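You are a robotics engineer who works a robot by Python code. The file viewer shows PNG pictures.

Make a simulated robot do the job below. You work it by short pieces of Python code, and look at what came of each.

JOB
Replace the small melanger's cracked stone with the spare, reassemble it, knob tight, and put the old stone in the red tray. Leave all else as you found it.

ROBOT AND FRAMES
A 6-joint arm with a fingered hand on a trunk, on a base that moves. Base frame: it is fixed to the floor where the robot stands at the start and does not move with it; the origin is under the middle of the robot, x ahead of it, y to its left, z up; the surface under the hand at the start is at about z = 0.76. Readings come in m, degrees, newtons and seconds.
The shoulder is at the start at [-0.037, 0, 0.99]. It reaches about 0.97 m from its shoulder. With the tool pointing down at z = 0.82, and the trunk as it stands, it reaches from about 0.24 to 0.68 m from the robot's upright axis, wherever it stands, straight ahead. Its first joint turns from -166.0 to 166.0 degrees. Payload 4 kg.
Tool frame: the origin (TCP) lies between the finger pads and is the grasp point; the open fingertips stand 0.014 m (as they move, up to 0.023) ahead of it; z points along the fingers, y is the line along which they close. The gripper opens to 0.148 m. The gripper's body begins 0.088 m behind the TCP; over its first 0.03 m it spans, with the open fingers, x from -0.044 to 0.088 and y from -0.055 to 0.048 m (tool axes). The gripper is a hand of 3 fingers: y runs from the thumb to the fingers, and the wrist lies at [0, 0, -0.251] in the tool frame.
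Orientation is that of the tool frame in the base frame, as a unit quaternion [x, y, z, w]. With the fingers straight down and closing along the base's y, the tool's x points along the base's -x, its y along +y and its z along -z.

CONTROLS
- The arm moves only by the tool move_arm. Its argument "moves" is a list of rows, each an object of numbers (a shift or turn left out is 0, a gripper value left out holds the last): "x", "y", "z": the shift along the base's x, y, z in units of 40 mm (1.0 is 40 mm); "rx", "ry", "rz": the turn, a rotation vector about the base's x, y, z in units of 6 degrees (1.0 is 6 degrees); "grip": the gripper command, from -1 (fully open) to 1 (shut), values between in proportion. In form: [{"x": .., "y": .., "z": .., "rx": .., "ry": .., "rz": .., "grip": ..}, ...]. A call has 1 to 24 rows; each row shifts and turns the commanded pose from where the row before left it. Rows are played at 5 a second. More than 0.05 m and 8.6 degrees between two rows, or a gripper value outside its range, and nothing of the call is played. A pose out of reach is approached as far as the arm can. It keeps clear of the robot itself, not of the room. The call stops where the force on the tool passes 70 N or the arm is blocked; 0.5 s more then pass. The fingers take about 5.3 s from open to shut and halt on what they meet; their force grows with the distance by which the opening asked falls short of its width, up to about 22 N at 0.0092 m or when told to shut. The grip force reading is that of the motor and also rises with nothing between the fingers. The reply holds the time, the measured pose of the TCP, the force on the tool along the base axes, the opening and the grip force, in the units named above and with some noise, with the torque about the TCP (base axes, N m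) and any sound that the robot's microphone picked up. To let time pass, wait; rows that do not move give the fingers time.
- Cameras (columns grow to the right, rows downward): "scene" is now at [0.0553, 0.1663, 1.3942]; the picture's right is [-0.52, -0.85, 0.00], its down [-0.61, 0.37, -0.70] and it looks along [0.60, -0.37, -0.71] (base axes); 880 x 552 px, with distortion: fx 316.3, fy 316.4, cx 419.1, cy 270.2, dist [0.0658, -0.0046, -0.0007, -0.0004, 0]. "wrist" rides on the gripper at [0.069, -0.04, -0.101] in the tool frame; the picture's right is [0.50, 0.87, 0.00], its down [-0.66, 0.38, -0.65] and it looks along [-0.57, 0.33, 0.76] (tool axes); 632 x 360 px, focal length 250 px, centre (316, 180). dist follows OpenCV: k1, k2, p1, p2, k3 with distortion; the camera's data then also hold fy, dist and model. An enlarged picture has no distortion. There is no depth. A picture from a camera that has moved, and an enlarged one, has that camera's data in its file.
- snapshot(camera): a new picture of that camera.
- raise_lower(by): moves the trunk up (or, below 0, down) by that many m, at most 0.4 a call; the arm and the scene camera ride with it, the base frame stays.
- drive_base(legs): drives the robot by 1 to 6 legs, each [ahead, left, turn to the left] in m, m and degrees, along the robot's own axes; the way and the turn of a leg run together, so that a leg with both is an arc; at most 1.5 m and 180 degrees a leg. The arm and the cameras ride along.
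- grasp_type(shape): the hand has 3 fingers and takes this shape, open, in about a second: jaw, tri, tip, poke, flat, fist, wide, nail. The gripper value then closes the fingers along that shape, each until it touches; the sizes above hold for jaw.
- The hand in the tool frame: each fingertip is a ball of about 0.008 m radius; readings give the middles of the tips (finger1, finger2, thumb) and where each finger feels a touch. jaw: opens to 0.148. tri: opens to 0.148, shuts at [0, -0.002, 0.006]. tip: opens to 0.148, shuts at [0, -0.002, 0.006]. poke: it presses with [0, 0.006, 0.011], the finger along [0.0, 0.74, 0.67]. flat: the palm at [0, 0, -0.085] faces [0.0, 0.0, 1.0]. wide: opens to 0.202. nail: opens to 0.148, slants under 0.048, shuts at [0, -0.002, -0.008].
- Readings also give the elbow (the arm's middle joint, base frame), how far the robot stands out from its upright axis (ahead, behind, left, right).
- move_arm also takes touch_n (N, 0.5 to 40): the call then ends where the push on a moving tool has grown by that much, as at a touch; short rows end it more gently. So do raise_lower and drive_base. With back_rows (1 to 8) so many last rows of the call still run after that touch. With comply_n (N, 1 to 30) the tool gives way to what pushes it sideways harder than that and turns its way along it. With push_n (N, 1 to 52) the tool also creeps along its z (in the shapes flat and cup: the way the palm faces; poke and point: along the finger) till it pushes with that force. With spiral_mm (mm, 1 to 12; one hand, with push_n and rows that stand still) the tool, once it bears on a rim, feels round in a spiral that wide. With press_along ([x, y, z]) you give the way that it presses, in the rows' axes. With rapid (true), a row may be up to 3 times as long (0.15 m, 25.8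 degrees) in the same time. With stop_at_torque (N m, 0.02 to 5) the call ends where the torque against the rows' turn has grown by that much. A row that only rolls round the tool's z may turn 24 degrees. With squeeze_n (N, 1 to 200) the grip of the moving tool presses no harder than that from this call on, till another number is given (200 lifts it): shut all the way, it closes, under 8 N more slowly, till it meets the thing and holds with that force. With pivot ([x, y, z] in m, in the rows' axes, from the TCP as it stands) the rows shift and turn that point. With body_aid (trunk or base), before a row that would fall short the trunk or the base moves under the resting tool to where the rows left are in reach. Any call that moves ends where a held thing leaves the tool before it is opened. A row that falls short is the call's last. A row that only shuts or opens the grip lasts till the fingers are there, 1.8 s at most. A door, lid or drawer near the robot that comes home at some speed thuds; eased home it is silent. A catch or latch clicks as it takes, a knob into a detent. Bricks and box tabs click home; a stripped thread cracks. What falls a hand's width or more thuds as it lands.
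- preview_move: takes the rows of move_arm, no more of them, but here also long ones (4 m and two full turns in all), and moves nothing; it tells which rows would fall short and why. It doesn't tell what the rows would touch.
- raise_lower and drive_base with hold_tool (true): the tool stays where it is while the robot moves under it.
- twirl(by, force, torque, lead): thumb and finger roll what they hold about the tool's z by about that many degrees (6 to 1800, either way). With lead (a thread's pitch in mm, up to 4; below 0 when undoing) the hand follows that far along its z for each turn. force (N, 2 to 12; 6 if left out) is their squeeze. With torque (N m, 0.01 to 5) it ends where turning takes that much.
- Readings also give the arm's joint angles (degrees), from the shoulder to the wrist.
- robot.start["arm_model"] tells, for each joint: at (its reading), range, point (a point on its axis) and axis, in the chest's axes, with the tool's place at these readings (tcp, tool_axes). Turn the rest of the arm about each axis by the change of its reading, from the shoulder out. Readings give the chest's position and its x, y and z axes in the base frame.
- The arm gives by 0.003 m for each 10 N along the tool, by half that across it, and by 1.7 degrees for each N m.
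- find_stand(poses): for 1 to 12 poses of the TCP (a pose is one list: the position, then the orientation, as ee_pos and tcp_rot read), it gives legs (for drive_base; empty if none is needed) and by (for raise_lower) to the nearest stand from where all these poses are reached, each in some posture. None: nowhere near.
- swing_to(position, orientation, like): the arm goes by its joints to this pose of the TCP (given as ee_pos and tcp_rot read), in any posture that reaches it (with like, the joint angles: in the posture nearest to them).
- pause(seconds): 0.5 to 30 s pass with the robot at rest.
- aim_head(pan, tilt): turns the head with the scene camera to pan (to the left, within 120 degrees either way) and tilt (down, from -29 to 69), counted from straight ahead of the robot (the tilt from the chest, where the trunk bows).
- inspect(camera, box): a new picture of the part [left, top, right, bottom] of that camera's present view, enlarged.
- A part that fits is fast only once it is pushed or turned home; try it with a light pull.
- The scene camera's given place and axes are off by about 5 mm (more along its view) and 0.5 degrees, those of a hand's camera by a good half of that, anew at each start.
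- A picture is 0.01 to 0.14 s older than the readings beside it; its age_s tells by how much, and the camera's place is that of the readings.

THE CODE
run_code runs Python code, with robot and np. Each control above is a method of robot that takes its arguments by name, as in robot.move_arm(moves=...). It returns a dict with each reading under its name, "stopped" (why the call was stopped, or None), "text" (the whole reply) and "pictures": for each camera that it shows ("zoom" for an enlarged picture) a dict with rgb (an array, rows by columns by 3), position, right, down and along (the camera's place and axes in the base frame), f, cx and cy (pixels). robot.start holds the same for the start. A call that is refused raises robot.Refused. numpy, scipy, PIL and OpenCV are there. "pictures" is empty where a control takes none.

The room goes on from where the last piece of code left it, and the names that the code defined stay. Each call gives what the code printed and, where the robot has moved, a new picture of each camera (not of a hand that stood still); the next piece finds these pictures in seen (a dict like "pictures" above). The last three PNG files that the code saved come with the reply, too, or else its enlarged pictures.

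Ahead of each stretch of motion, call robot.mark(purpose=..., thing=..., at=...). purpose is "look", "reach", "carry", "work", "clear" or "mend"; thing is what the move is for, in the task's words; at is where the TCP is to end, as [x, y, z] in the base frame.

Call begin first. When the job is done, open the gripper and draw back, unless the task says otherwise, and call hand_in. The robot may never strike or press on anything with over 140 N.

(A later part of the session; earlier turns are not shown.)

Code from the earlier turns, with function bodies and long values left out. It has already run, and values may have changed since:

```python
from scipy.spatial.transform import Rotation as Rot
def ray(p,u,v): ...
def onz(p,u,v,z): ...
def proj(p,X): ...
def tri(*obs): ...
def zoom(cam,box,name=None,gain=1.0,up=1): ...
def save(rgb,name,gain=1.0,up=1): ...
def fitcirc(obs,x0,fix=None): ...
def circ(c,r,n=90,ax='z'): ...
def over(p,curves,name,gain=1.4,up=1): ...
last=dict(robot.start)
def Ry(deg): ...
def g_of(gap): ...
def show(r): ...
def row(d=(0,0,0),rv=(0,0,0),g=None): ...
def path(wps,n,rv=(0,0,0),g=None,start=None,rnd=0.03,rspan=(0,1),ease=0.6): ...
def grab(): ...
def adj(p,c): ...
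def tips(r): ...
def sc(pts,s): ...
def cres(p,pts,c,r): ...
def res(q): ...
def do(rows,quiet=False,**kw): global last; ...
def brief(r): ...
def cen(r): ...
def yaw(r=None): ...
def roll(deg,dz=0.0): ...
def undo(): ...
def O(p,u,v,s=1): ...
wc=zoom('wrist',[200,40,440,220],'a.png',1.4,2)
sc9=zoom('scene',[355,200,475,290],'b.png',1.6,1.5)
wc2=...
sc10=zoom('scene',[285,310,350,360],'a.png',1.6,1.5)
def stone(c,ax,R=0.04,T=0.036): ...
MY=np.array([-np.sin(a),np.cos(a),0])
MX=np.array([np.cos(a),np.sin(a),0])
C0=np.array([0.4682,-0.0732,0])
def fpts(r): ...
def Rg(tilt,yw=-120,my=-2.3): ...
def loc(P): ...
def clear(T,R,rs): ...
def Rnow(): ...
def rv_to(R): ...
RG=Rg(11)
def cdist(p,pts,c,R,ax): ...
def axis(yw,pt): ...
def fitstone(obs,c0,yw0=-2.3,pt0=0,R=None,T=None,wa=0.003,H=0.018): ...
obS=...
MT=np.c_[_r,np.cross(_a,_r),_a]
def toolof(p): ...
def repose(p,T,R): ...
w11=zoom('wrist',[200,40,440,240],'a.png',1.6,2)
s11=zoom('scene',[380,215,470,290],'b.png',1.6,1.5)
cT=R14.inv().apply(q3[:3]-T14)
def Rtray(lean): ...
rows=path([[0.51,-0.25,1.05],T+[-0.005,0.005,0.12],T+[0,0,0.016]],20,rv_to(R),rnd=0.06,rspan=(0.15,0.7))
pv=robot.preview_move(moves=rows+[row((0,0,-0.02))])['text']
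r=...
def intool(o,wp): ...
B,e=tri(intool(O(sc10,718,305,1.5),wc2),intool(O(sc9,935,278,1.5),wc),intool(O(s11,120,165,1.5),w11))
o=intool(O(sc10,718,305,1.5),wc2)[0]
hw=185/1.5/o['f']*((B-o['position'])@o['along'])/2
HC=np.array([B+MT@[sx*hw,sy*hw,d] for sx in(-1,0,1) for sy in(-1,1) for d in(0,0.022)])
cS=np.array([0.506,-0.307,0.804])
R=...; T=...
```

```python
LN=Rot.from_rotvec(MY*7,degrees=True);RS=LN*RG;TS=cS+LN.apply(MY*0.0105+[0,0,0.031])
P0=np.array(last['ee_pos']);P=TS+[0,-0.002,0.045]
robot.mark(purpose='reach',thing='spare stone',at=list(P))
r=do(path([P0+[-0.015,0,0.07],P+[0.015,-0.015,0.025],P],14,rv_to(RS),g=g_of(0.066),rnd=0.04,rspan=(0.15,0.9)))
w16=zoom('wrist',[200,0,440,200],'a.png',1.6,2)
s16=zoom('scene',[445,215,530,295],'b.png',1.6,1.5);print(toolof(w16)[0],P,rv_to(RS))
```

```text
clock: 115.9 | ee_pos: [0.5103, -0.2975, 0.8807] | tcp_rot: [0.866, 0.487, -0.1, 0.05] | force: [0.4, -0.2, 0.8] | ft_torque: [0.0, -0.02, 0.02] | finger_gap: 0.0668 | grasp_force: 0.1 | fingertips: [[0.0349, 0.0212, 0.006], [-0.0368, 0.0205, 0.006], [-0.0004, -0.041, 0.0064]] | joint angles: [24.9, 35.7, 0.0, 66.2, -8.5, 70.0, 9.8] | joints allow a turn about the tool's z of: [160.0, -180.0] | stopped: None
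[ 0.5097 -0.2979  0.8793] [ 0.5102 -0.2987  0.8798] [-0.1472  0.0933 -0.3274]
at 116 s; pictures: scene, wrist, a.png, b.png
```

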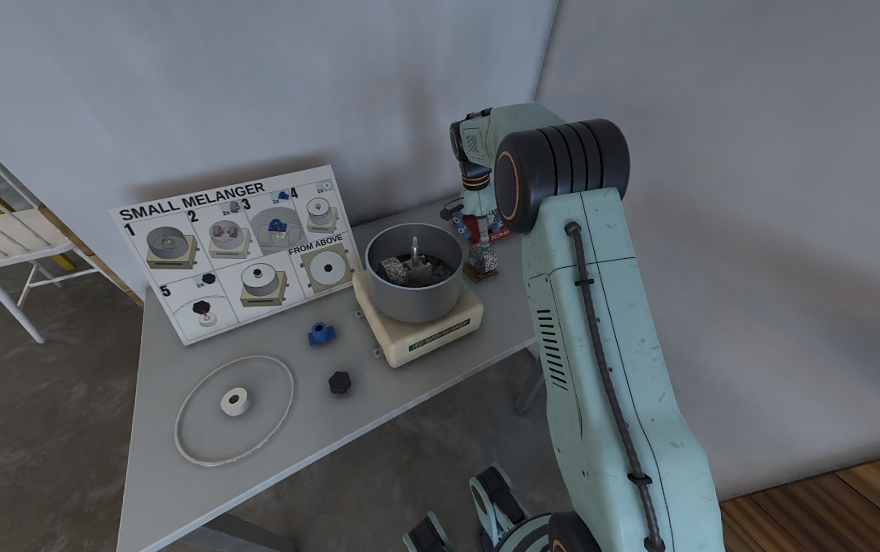

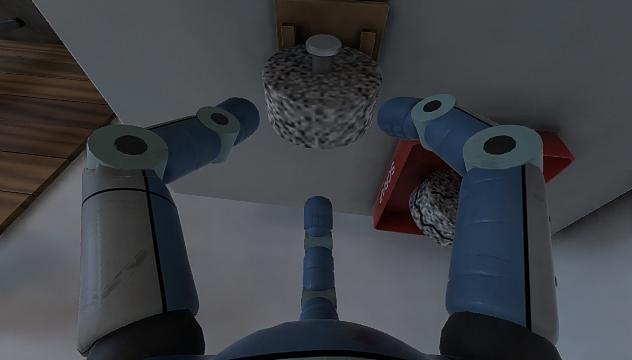

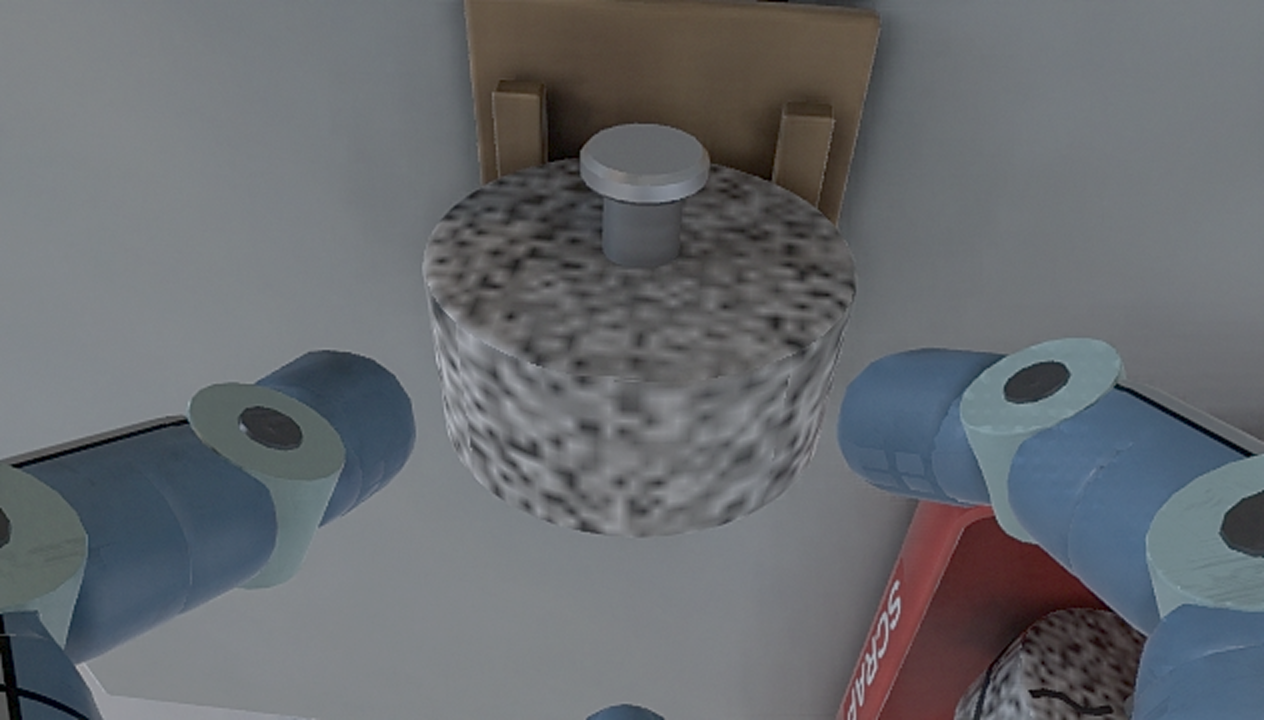

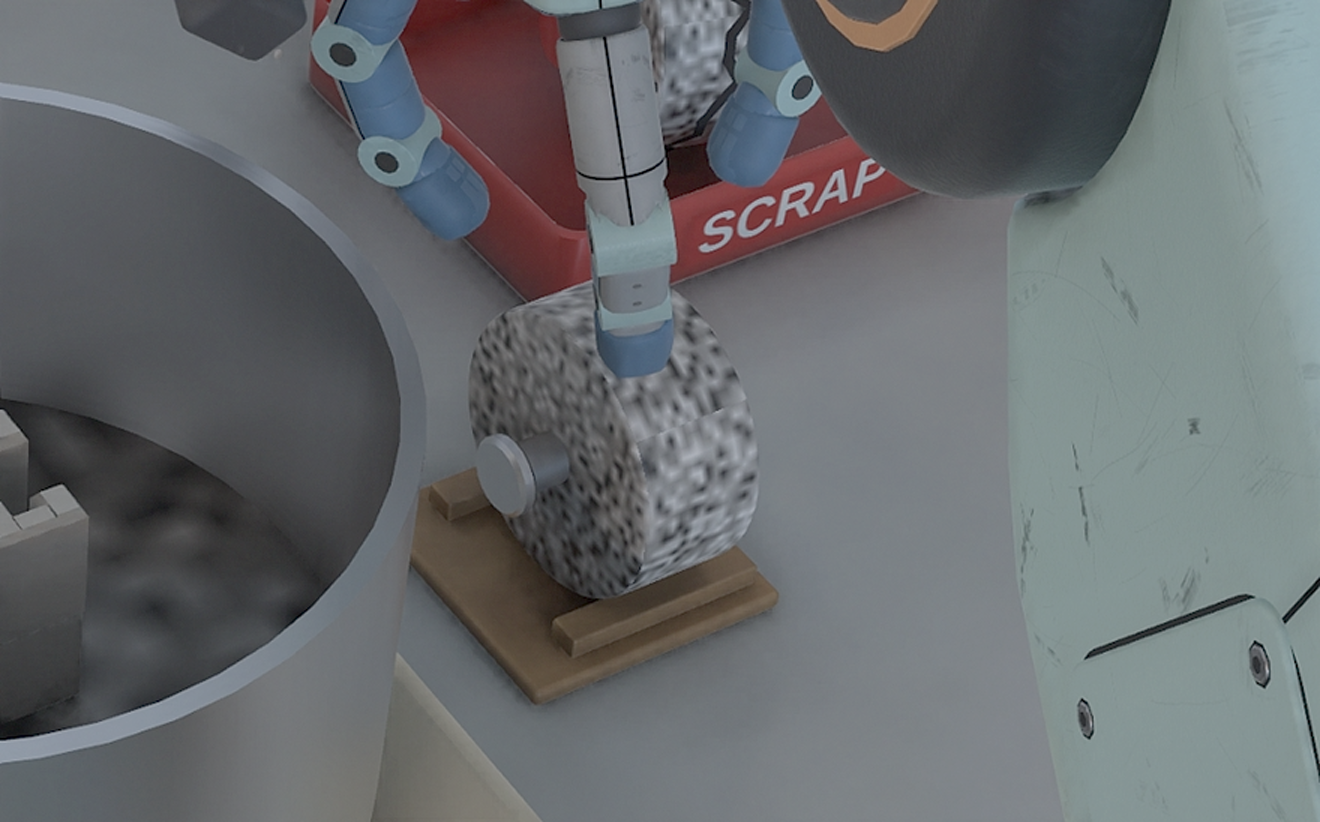

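```python
ob16=[(w16,2,'in',[(423,265),(440,220),(480,187),(547,163),(575,158),(712,163),(775,184),(835,226),(856,280),(460,328),(540,367),(630,381),(720,377),(800,354)]),(w16,2,'out',[(630,536),(540,519),(720,526),(790,485),(470,473)]),(w16,2,'head',[(645,124),(587,150),(703,153),(645,177)])]
q4=fitstone(ob16,cS,R=0.0394,T=0.0342,wa=0.001)
q4b=fitstone(ob16+obS[3:],cS)
T16,R16=toolof(w16)
ob11=[(w11,2,'in',[(400,218),(440,182),(490,156),(780,168),(850,222),(430,395),(520,437),(780,424),(840,380)]),(w11,2,'out',[(580,590),(500,560),(440,510),(760,560),(810,510)])]
q5=fitstone(ob11,C0-MY*.052+[0,0,.91],R=0.0394,T=0.0342,wa=0.02);T11,R11=toolof(w11);d=T11-q5[:3];print('old grasp offset',d@MX,d@MY,d[2])
print([onz(*O(w16,*uv,2),0.766) for uv in [(467,0),(481,180),(880,20),(838,220)]])
```

```text
c [ 0.5023 -0.3064  0.8053] loc [  43.4506 -231.6507  805.3243] yaw,pitch [-3.1696  0.4318] R,T,H,rh [0.0394 0.0342 0.018  0.0098] rms 0.14314677256576144
c [ 0.5027 -0.305   0.8066] loc [  43.8013 -230.2391  806.6114] yaw,pitch [-3.3575  0.5431] R,T,H,rh [0.0392 0.0338 0.0182 0.0104] rms 0.6069681211639419
c [ 0.4641 -0.1255  0.9106] loc [ -1.9825 -52.4003 910.6287] yaw,pitch [-2.3712  0.3299] R,T,H,rh [0.0394 0.0342 0.018  0.0098] rms 0.1968935538861376
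old grasp offset 0.0001286707241042937 0.012616722334414233 0.032379461899538
[array([ 0.466 , -0.2616,  0.766 ]), array([ 0.4636, -0.2951,  0.766 ]), array([ 0.5437, -0.2642,  0.766 ]), array([ 0.5421, -0.3014,  0.766 ])]
at 116 s; pictures: none, as the robot has not moved
```

```python
RS2=Rot.from_euler('z',-0.9,degrees=True)*RS
TS=q4[:3]+Rot.from_euler('z',-0.9,degrees=True).apply(LN.apply(MY*0.012+[0,0,0.0324]))
robot.mark(purpose='reach',thing='spare stone',at=list(TS))
r=do(path([TS+[0,0,0.02],TS],7,rv_to(RS2),start=T16))
w17=zoom('wrist',[200,40,440,240],'c.png',1.6,2);print(toolof(w17)[0],TS)
if np.linalg.norm(r['force'])<4:
    r=do([row(g=g_of(0.026)),row(),row(),row()])
w18=zoom('wrist',[200,40,440,240],'a.png',1.6,2)
s18=zoom('scene',[445,215,530,295],'b.png',1.6,1.5)
```

```text
clock: 117.9 | ee_pos: [0.5071, -0.2955, 0.8391] | tcp_rot: [0.872, 0.476, -0.106, 0.051] | force: [-0.6, 0.3, -0.2] | ft_torque: [-0.04, -0.02, 0.01] | finger_gap: 0.0668 | grasp_force: 0.0 | fingertips: [[0.0349, 0.0212, 0.006], [-0.0368, 0.0205, 0.006], [-0.0004, -0.041, 0.0064]] | joint angles: [24.3, 38.0, 0.0, 69.1, -9.3, 65.5, 12.9] | joints allow a turn about the tool's z of: [160.0, -180.0] | stopped: None
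[ 0.5074 -0.2945  0.8372] [ 0.5069 -0.2946  0.8375]
clock: 119.8 | ee_pos: [0.5071, -0.2951, 0.8395] | tcp_rot: [0.872, 0.475, -0.106, 0.05] | force: [-0.6, 1.4, 0.7] | mean force: [-0.27, 0.62, 0.46] | ft_torque: [0.17, -0.02, 0.03] | finger_gap: 0.0375 | grasp_force: 14.7 | fingertips: [[0.0131, -0.0014, -0.0012], [-0.0298, 0.0201, 0.0069], [0.0004, -0.0184, 0.0033]] | touch: [[0.0085, 0.0012, 0.0066], [-0.0253, 0.0177, 0.0054], [-0.0037, -0.0159, 0.0037]] | joint angles: [24.4, 38.1, 0.0, 68.9, -9.1, 65.6, 12.7] | joints allow a turn about the tool's z of: [160.0, -180.0] | stopped: None
at 120 s; pictures: scene, wrist, c.png, a.png, b.png
```

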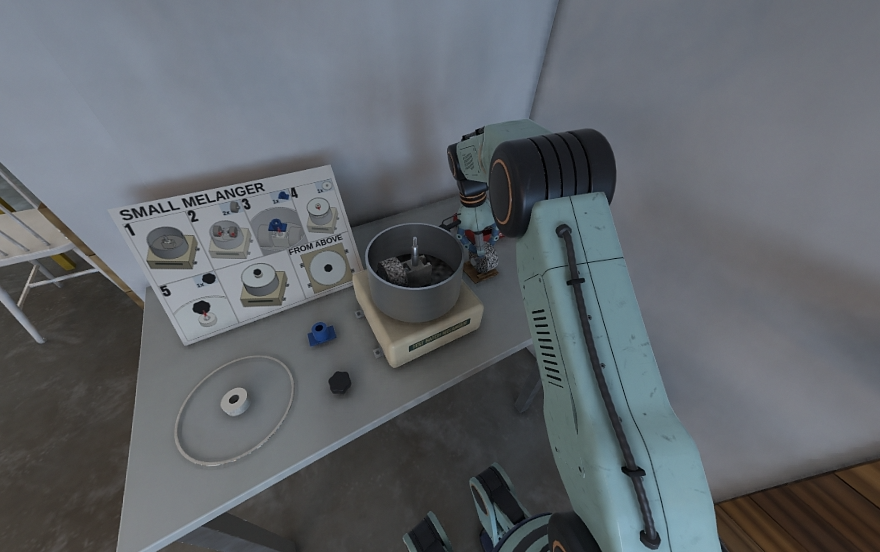

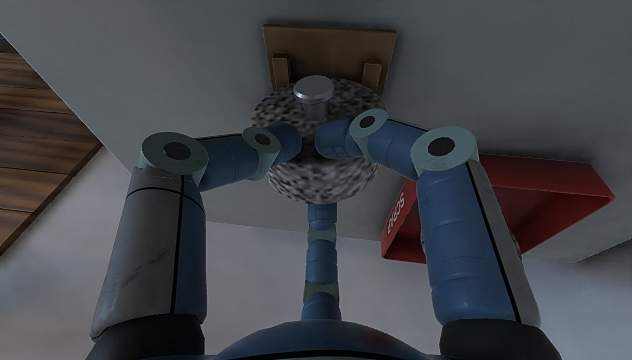

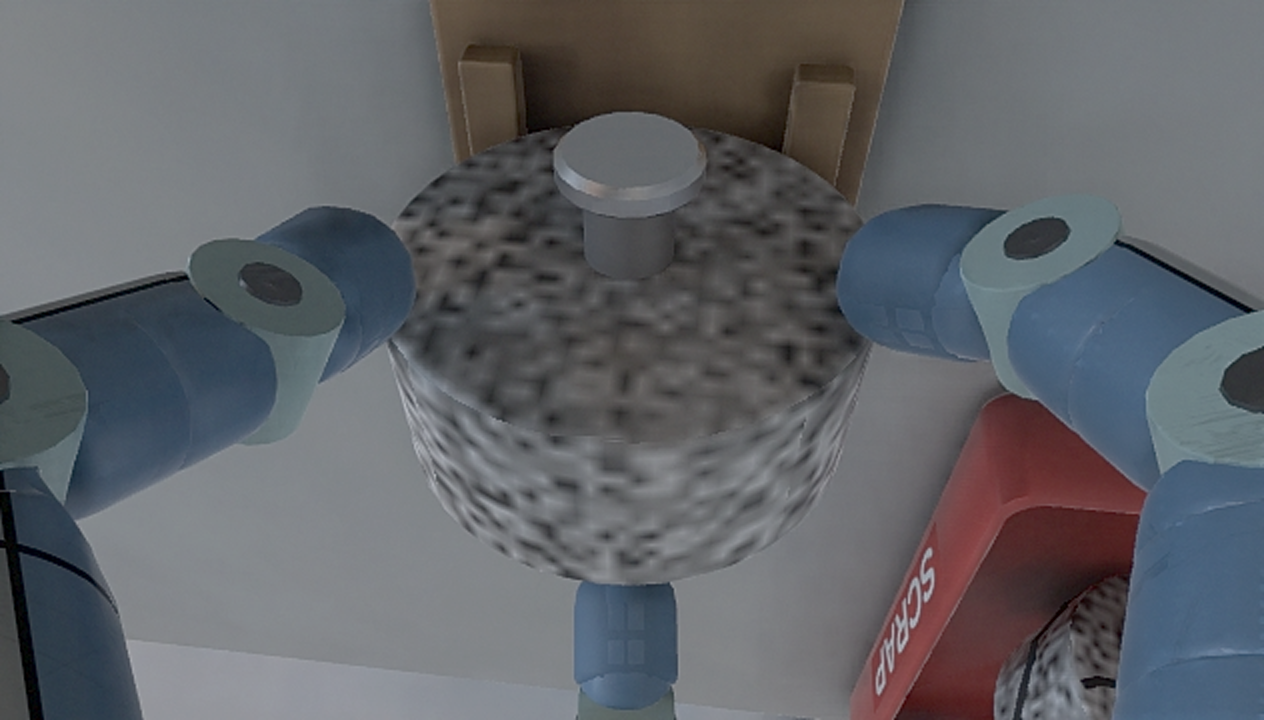

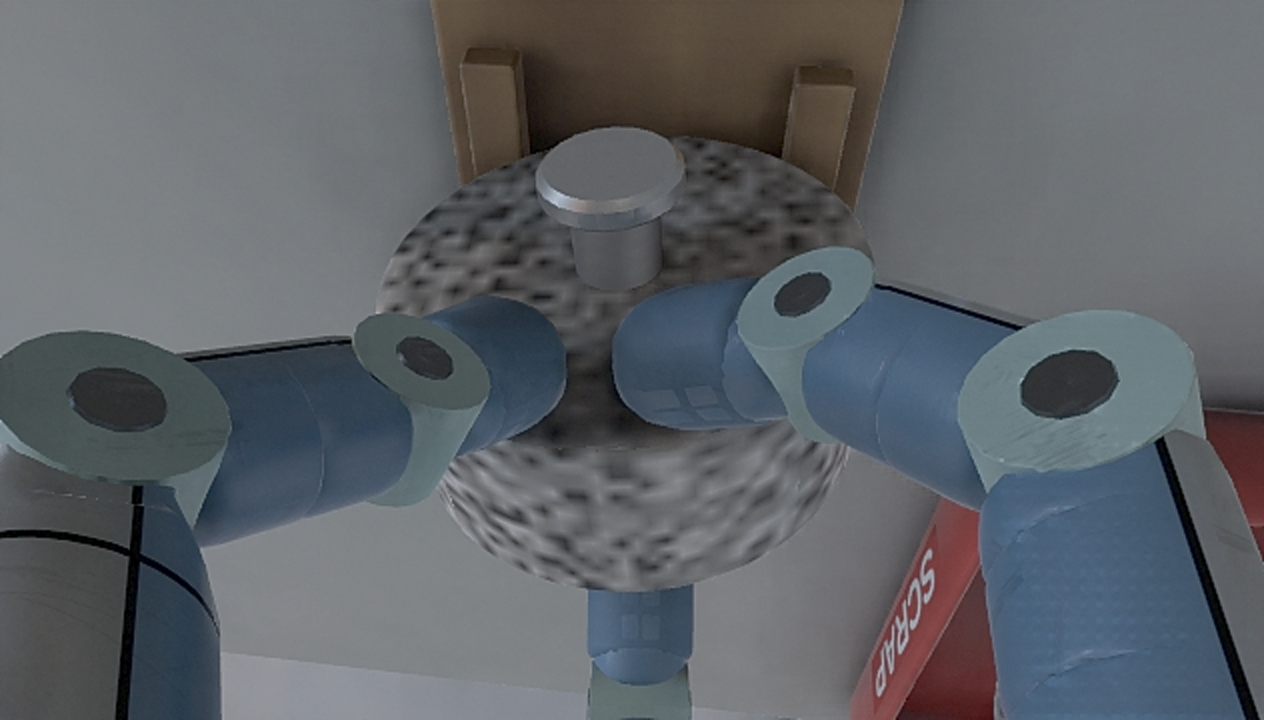

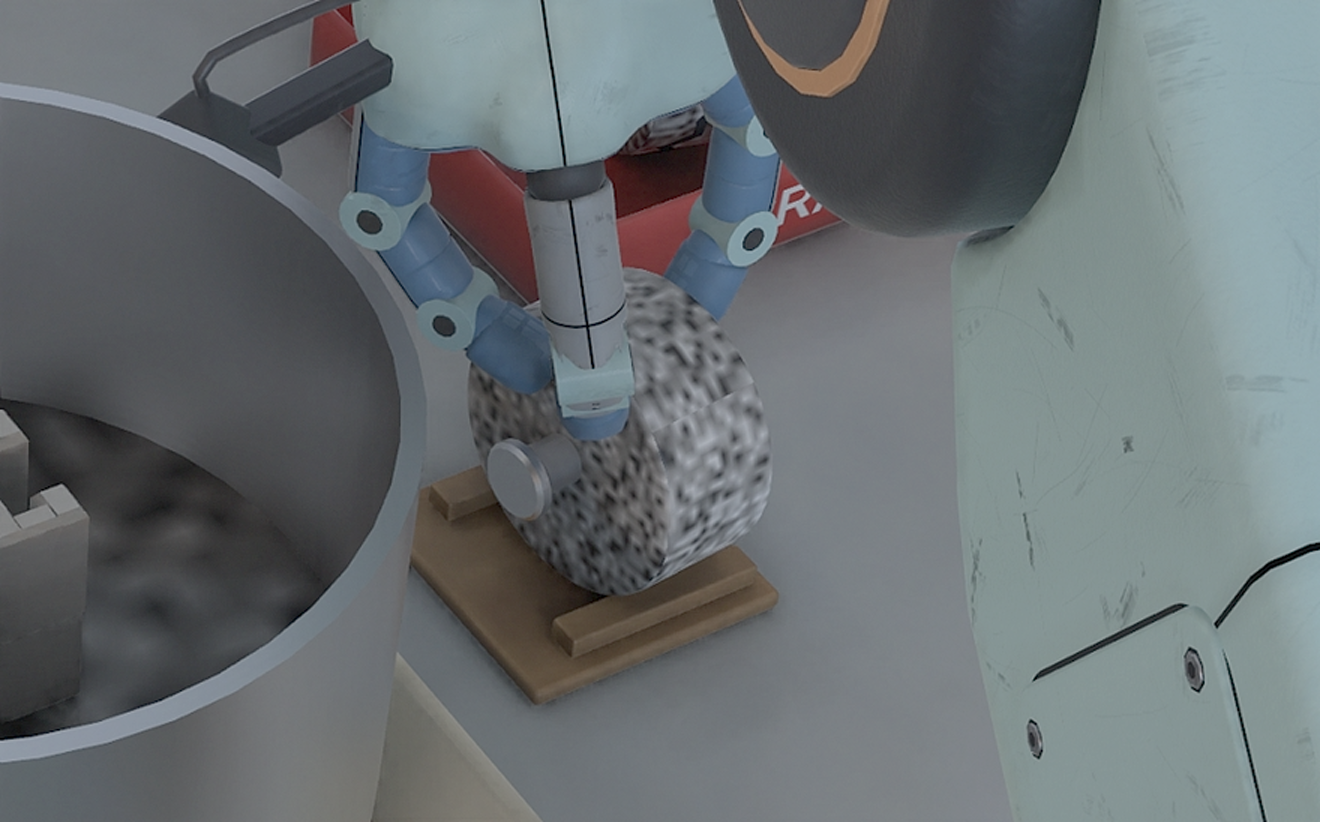

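```python
robot.mark(purpose='carry',thing='spare stone',at=[0.465,-0.114,1.045])
r=do([row((0,0,0.004)),row((0,0,0.008)),row((0,0,0.010)),row((0,0,0.006))])
w19=zoom('wrist',[200,40,440,240],'a.png',1.6,2)
s19=zoom('scene',[445,215,530,295],'b.png',1.6,1.5)
```

```text
clock: 121.0 | ee_pos: [0.5077, -0.2952, 0.867] | tcp_rot: [0.872, 0.476, -0.106, 0.051] | force: [-0.3, -0.6, -4.2] | ft_torque: [0.07, -0.07, 0.0] | finger_gap: 0.0363 | grasp_force: 22.7 | fingertips: [[0.0131, -0.0033, -0.0011], [-0.0273, 0.02, 0.0068], [-0.0001, -0.0178, 0.0027]] | touch: [[0.0079, -0.0018, 0.0047], [-0.0232, 0.0168, 0.0059], [-0.0041, -0.0135, 0.0026]] | joint angles: [24.6, 36.4, 0.0, 67.4, -8.9, 68.7, 12.0] | joints allow a turn about the tool's z of: [160.0, -180.0] | stopped: None
at 121 s; pictures: scene, wrist, a.png, b.png
```

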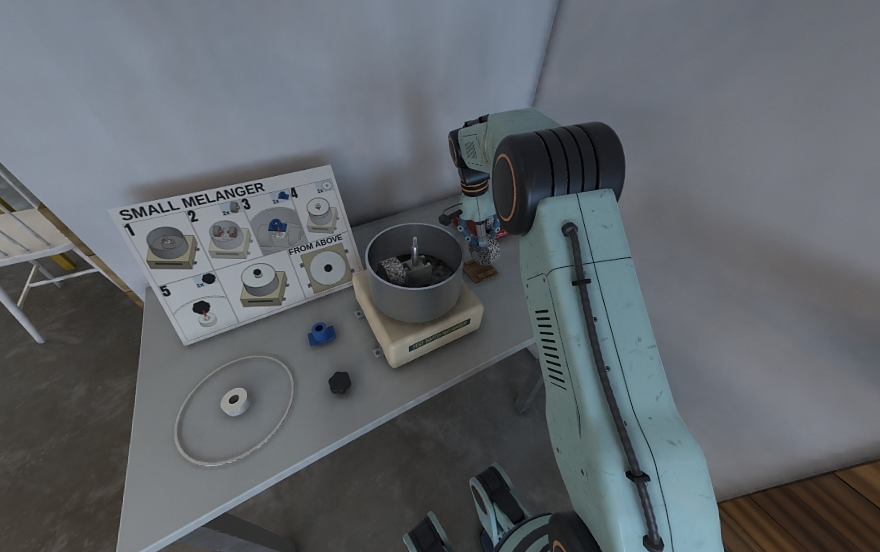

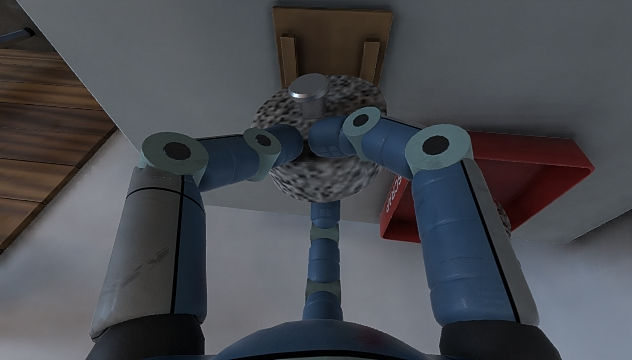

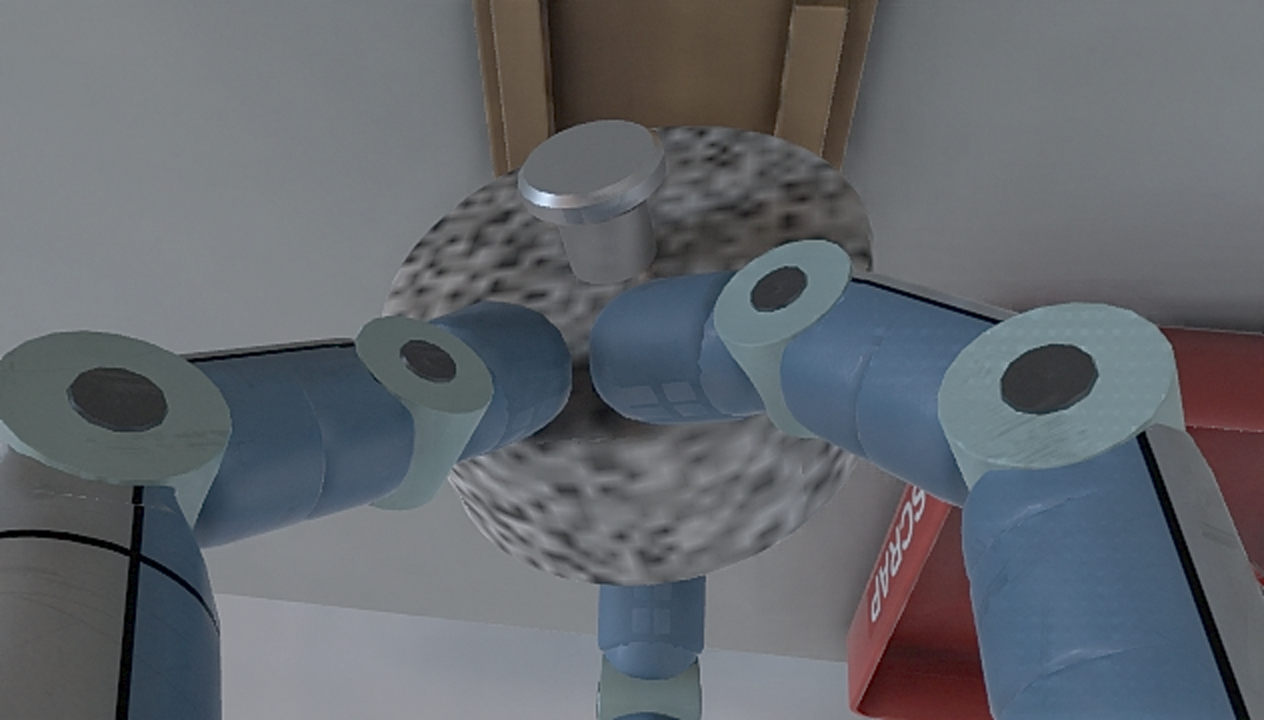

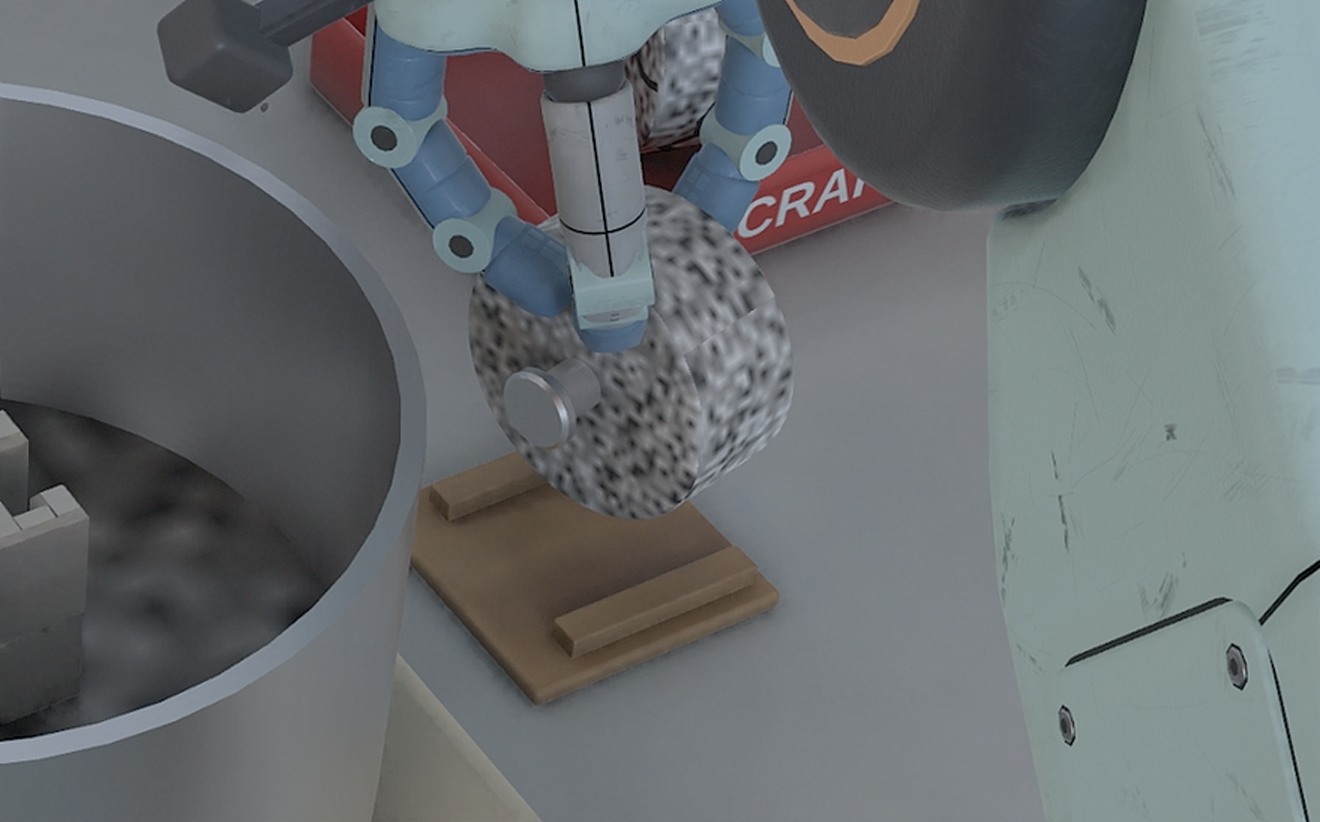

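```python
r=robot.pause(seconds=2);last=r;brief(r)
w20=zoom('wrist',[200,40,440,240],'a.png',1.6,2)
s20=zoom('scene',[445,215,530,295],'b.png',1.6,1.5)
```

```text
clock: 123.0 | ee_pos: [0.5078, -0.2953, 0.8668] | tcp_rot: [0.872, 0.476, -0.106, 0.051] | force: [-0.4, 0.8, -3.8] | mean force: [-0.1, 0.14, -4.79] | ft_torque: [0.07, -0.05, 0.03] | finger_gap: 0.0359 | grasp_force: 22.4 | fingertips: [[0.0113, -0.0011, -0.0009], [-0.0319, 0.0171, 0.0072], [-0.0002, -0.0163, 0.0019]] | touch: [[0.0059, 0.0004, 0.0063], [-0.028, 0.0145, 0.0057], [-0.0041, -0.0151, 0.0045]] | joint angles: [24.6, 36.4, 0.0, 67.4, -8.9, 68.7, 12.0] | stopped: None
at 123 s; pictures: scene, wrist, a.png, b.png
```

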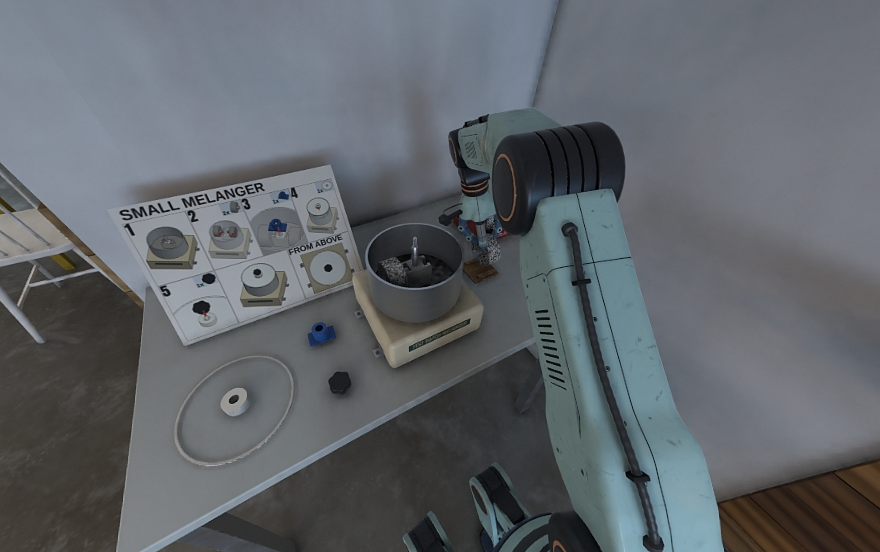

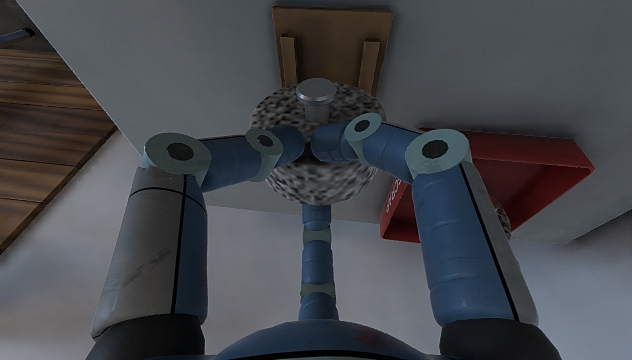

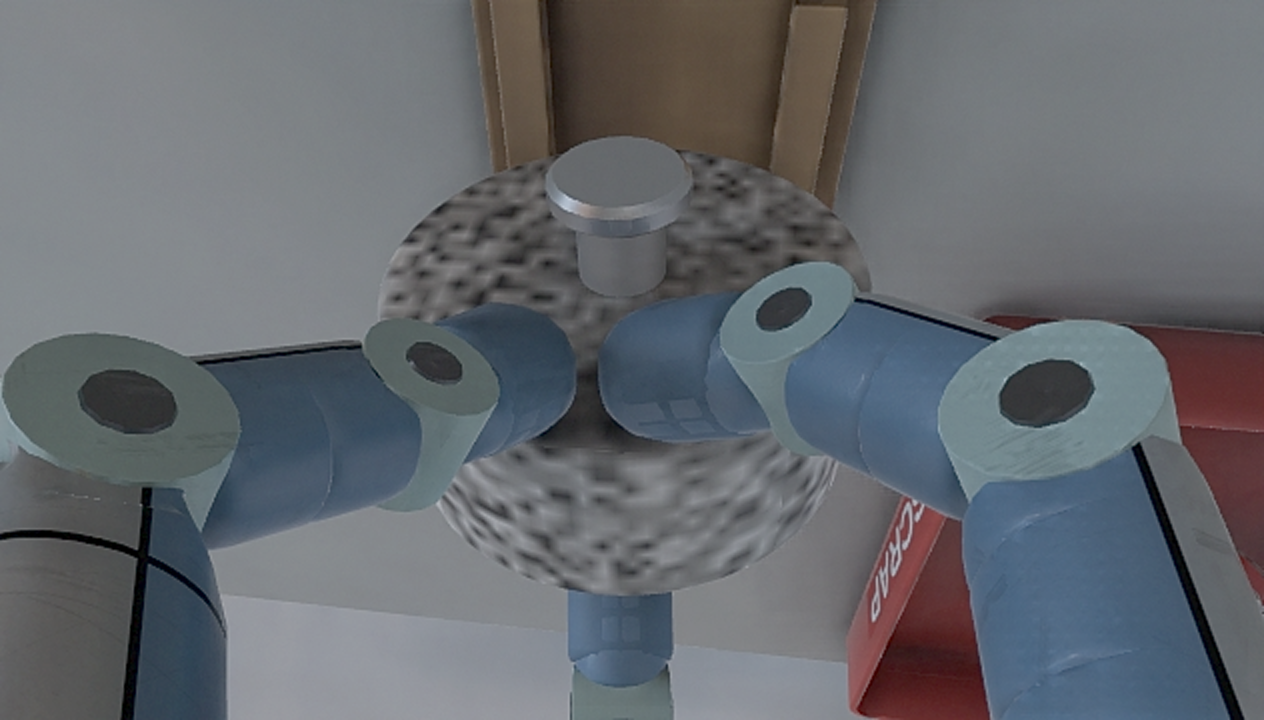

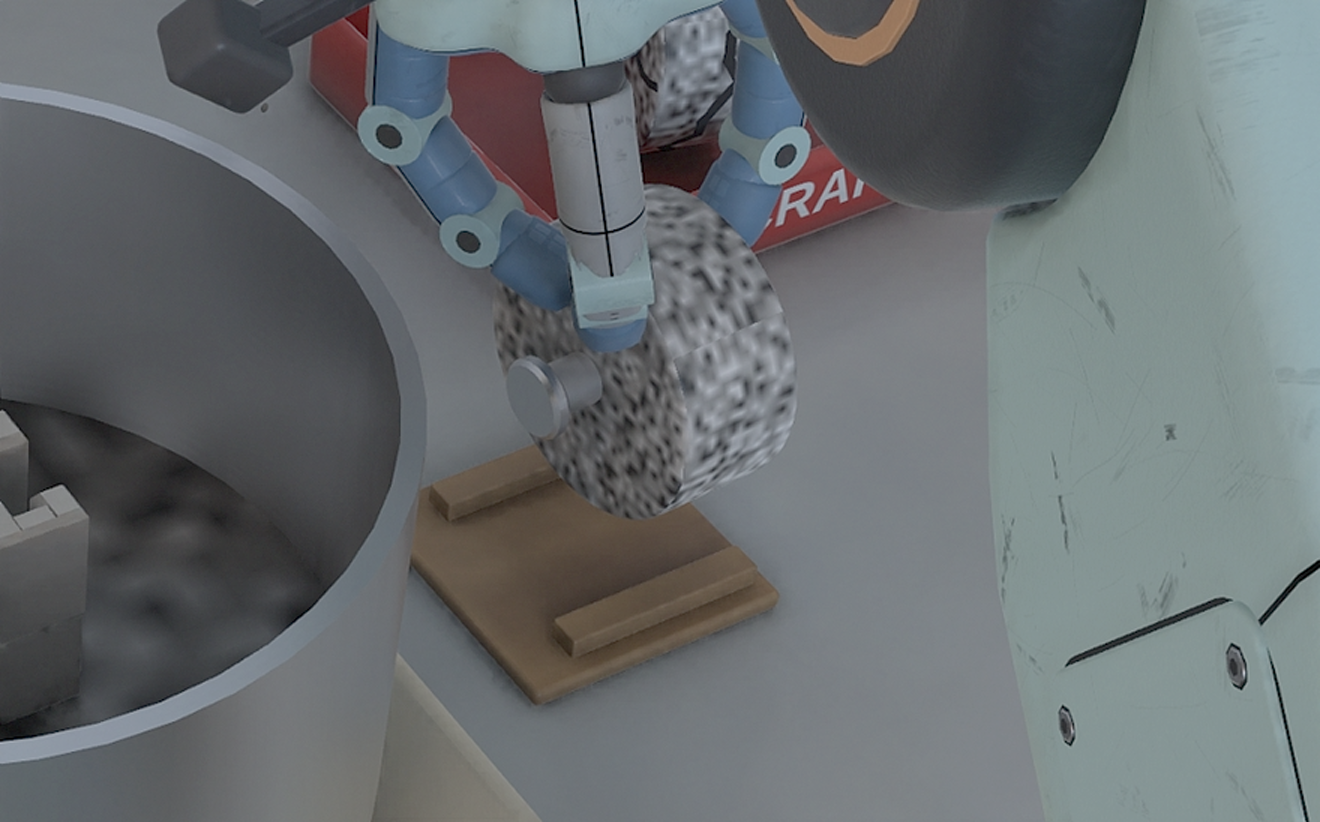

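```python
def watch(n,name='a.png',dt=0.5):
    global last
    ims=[]
    for i in range(n):
        r=robot.pause(seconds=dt);last=r;print(r['clock'],r['finger_gap'],r['grasp_force'],r['fingertips'])
        ims.append(zoom('wrist',[200,40,440,240])['rgb'][30:330,160:470])
    save(np.hstack(ims),name,1.6)
watch(4)
```

```text
123.5 0.0359 21.9 [[0.0113, -0.0011, -0.0009], [-0.0319, 0.0171, 0.0072], [-0.0002, -0.0163, 0.0019]]
124.0 0.0359 21.8 [[0.0113, -0.0011, -0.0009], [-0.0319, 0.0171, 0.0072], [-0.0002, -0.0163, 0.0019]]
124.5 0.0357 22.1 [[0.0113, -0.0011, -0.0009], [-0.0319, 0.0171, 0.0072], [-0.0002, -0.0163, 0.0019]]
125.0 0.0357 21.8 [[0.0113, -0.0011, -0.0009], [-0.0315, 0.0182, 0.0073], [-0.0002, -0.0163, 0.0019]]
at 125 s; pictures: scene, wrist, a.png
```

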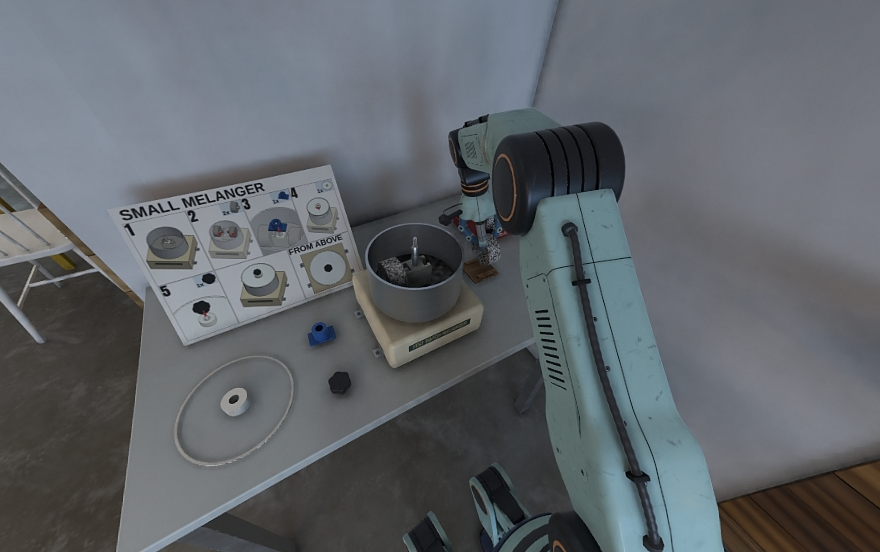

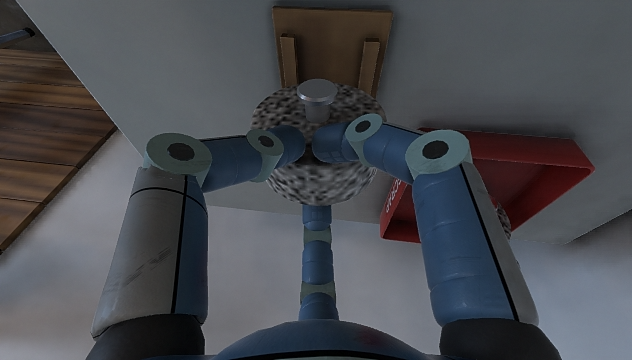

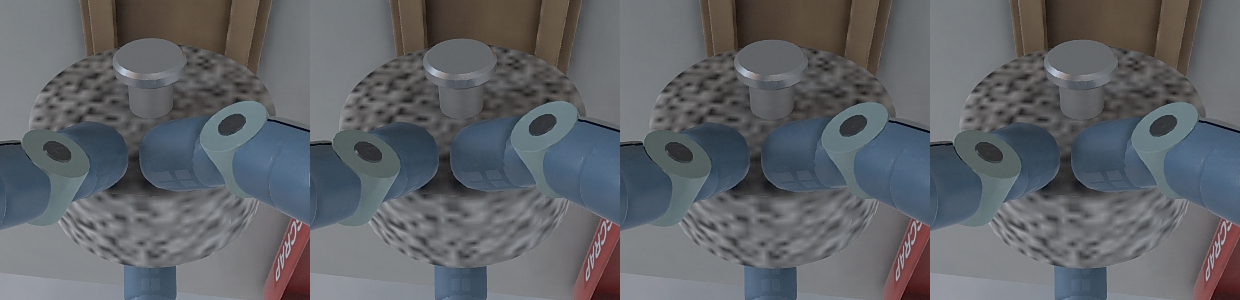

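```python
ob20=[(w20,2,'in',[(378,305),(395,252),(440,205),(495,173),(555,156),(700,152),(770,173),(835,210),(870,280),(540,444),(620,452),(700,445)]),(w20,2,'out',[(625,596),(530,580),(720,578),(800,525),(460,527)]),(w20,2,'head',[(620,136),(552,175),(686,172),(618,207)])]
q6=fitstone(ob20,[0.504,-0.31,0.835],R=0.0394,T=0.0342,wa=0.001)
def inhand(q,p):
    T,R=toolof(p);return R.inv().apply(q[:3]-T),R.inv().apply(axis(*q[3:5]))
cT,aT=inhand(q6,w20)
def align(R,aT):
    a=R.apply(aT);v=np.cross(a,MY);return Rot.from_rotvec(v/np.linalg.norm(v)*np.arcsin(np.linalg.norm(v)))*R
RI=align(Rot.from_rotvec(MY*3,degrees=True)*RG,aT);print((RI*RG.inv()).as_rotvec(degrees=True),RI.apply(cT))
P=C0-0.002*MX-0.0535*MY+[0,0,0.995]-RI.apply(cT);print(P)
robot.mark(purpose='carry',thing='spare stone',at=list(P))
r=do(path([[0.507,-0.295,1.06],[P[0],P[1],1.06],P],24,rv_to(RI),rnd=0.07,rspan=(0.2,0.85),ease=0.8))
w21=zoom('wrist',[200,0,440,220],'a.png',1.6,2)
s21=zoom('scene',[385,205,465,275],'b.png',1.6,1.5)
```

```text
c [ 0.5023 -0.3115  0.8319] loc [  43.6015 -236.7708  831.9204] yaw,pitch [-0.9411 -0.9344] R,T,H,rh [0.0394 0.0342 0.0183 0.0098] rms 0.23611949984312308
[ 1.177   2.9546 -2.5197] [-0.003  -0.0145 -0.034 ]
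[ 0.4671 -0.1121  1.029 ]
clock: 130.1 | ee_pos: [0.4663, -0.1122, 1.0294] | tcp_rot: [0.881, 0.464, -0.07, 0.059] | force: [0.6, 0.0, -4.4] | ft_torque: [0.06, -0.02, 0.0] | finger_gap: 0.0357 | grasp_force: 22.0 | fingertips: [[0.0109, 0.0002, 0.0], [-0.0322, 0.0186, 0.0066], [0.0001, -0.0162, 0.002]] | touch: [[0.006, 0.0021, 0.0069], [-0.0285, 0.0166, 0.0053], [-0.0042, -0.0139, 0.0032]] | joint angles: [8.7, 11.5, 0.0, 80.8, -8.6, 78.8, 27.8] | joints allow a turn about the tool's z of: [140.0, -200.0] | stopped: None
at 130 s; pictures: scene, wrist, a.png, b.png
```

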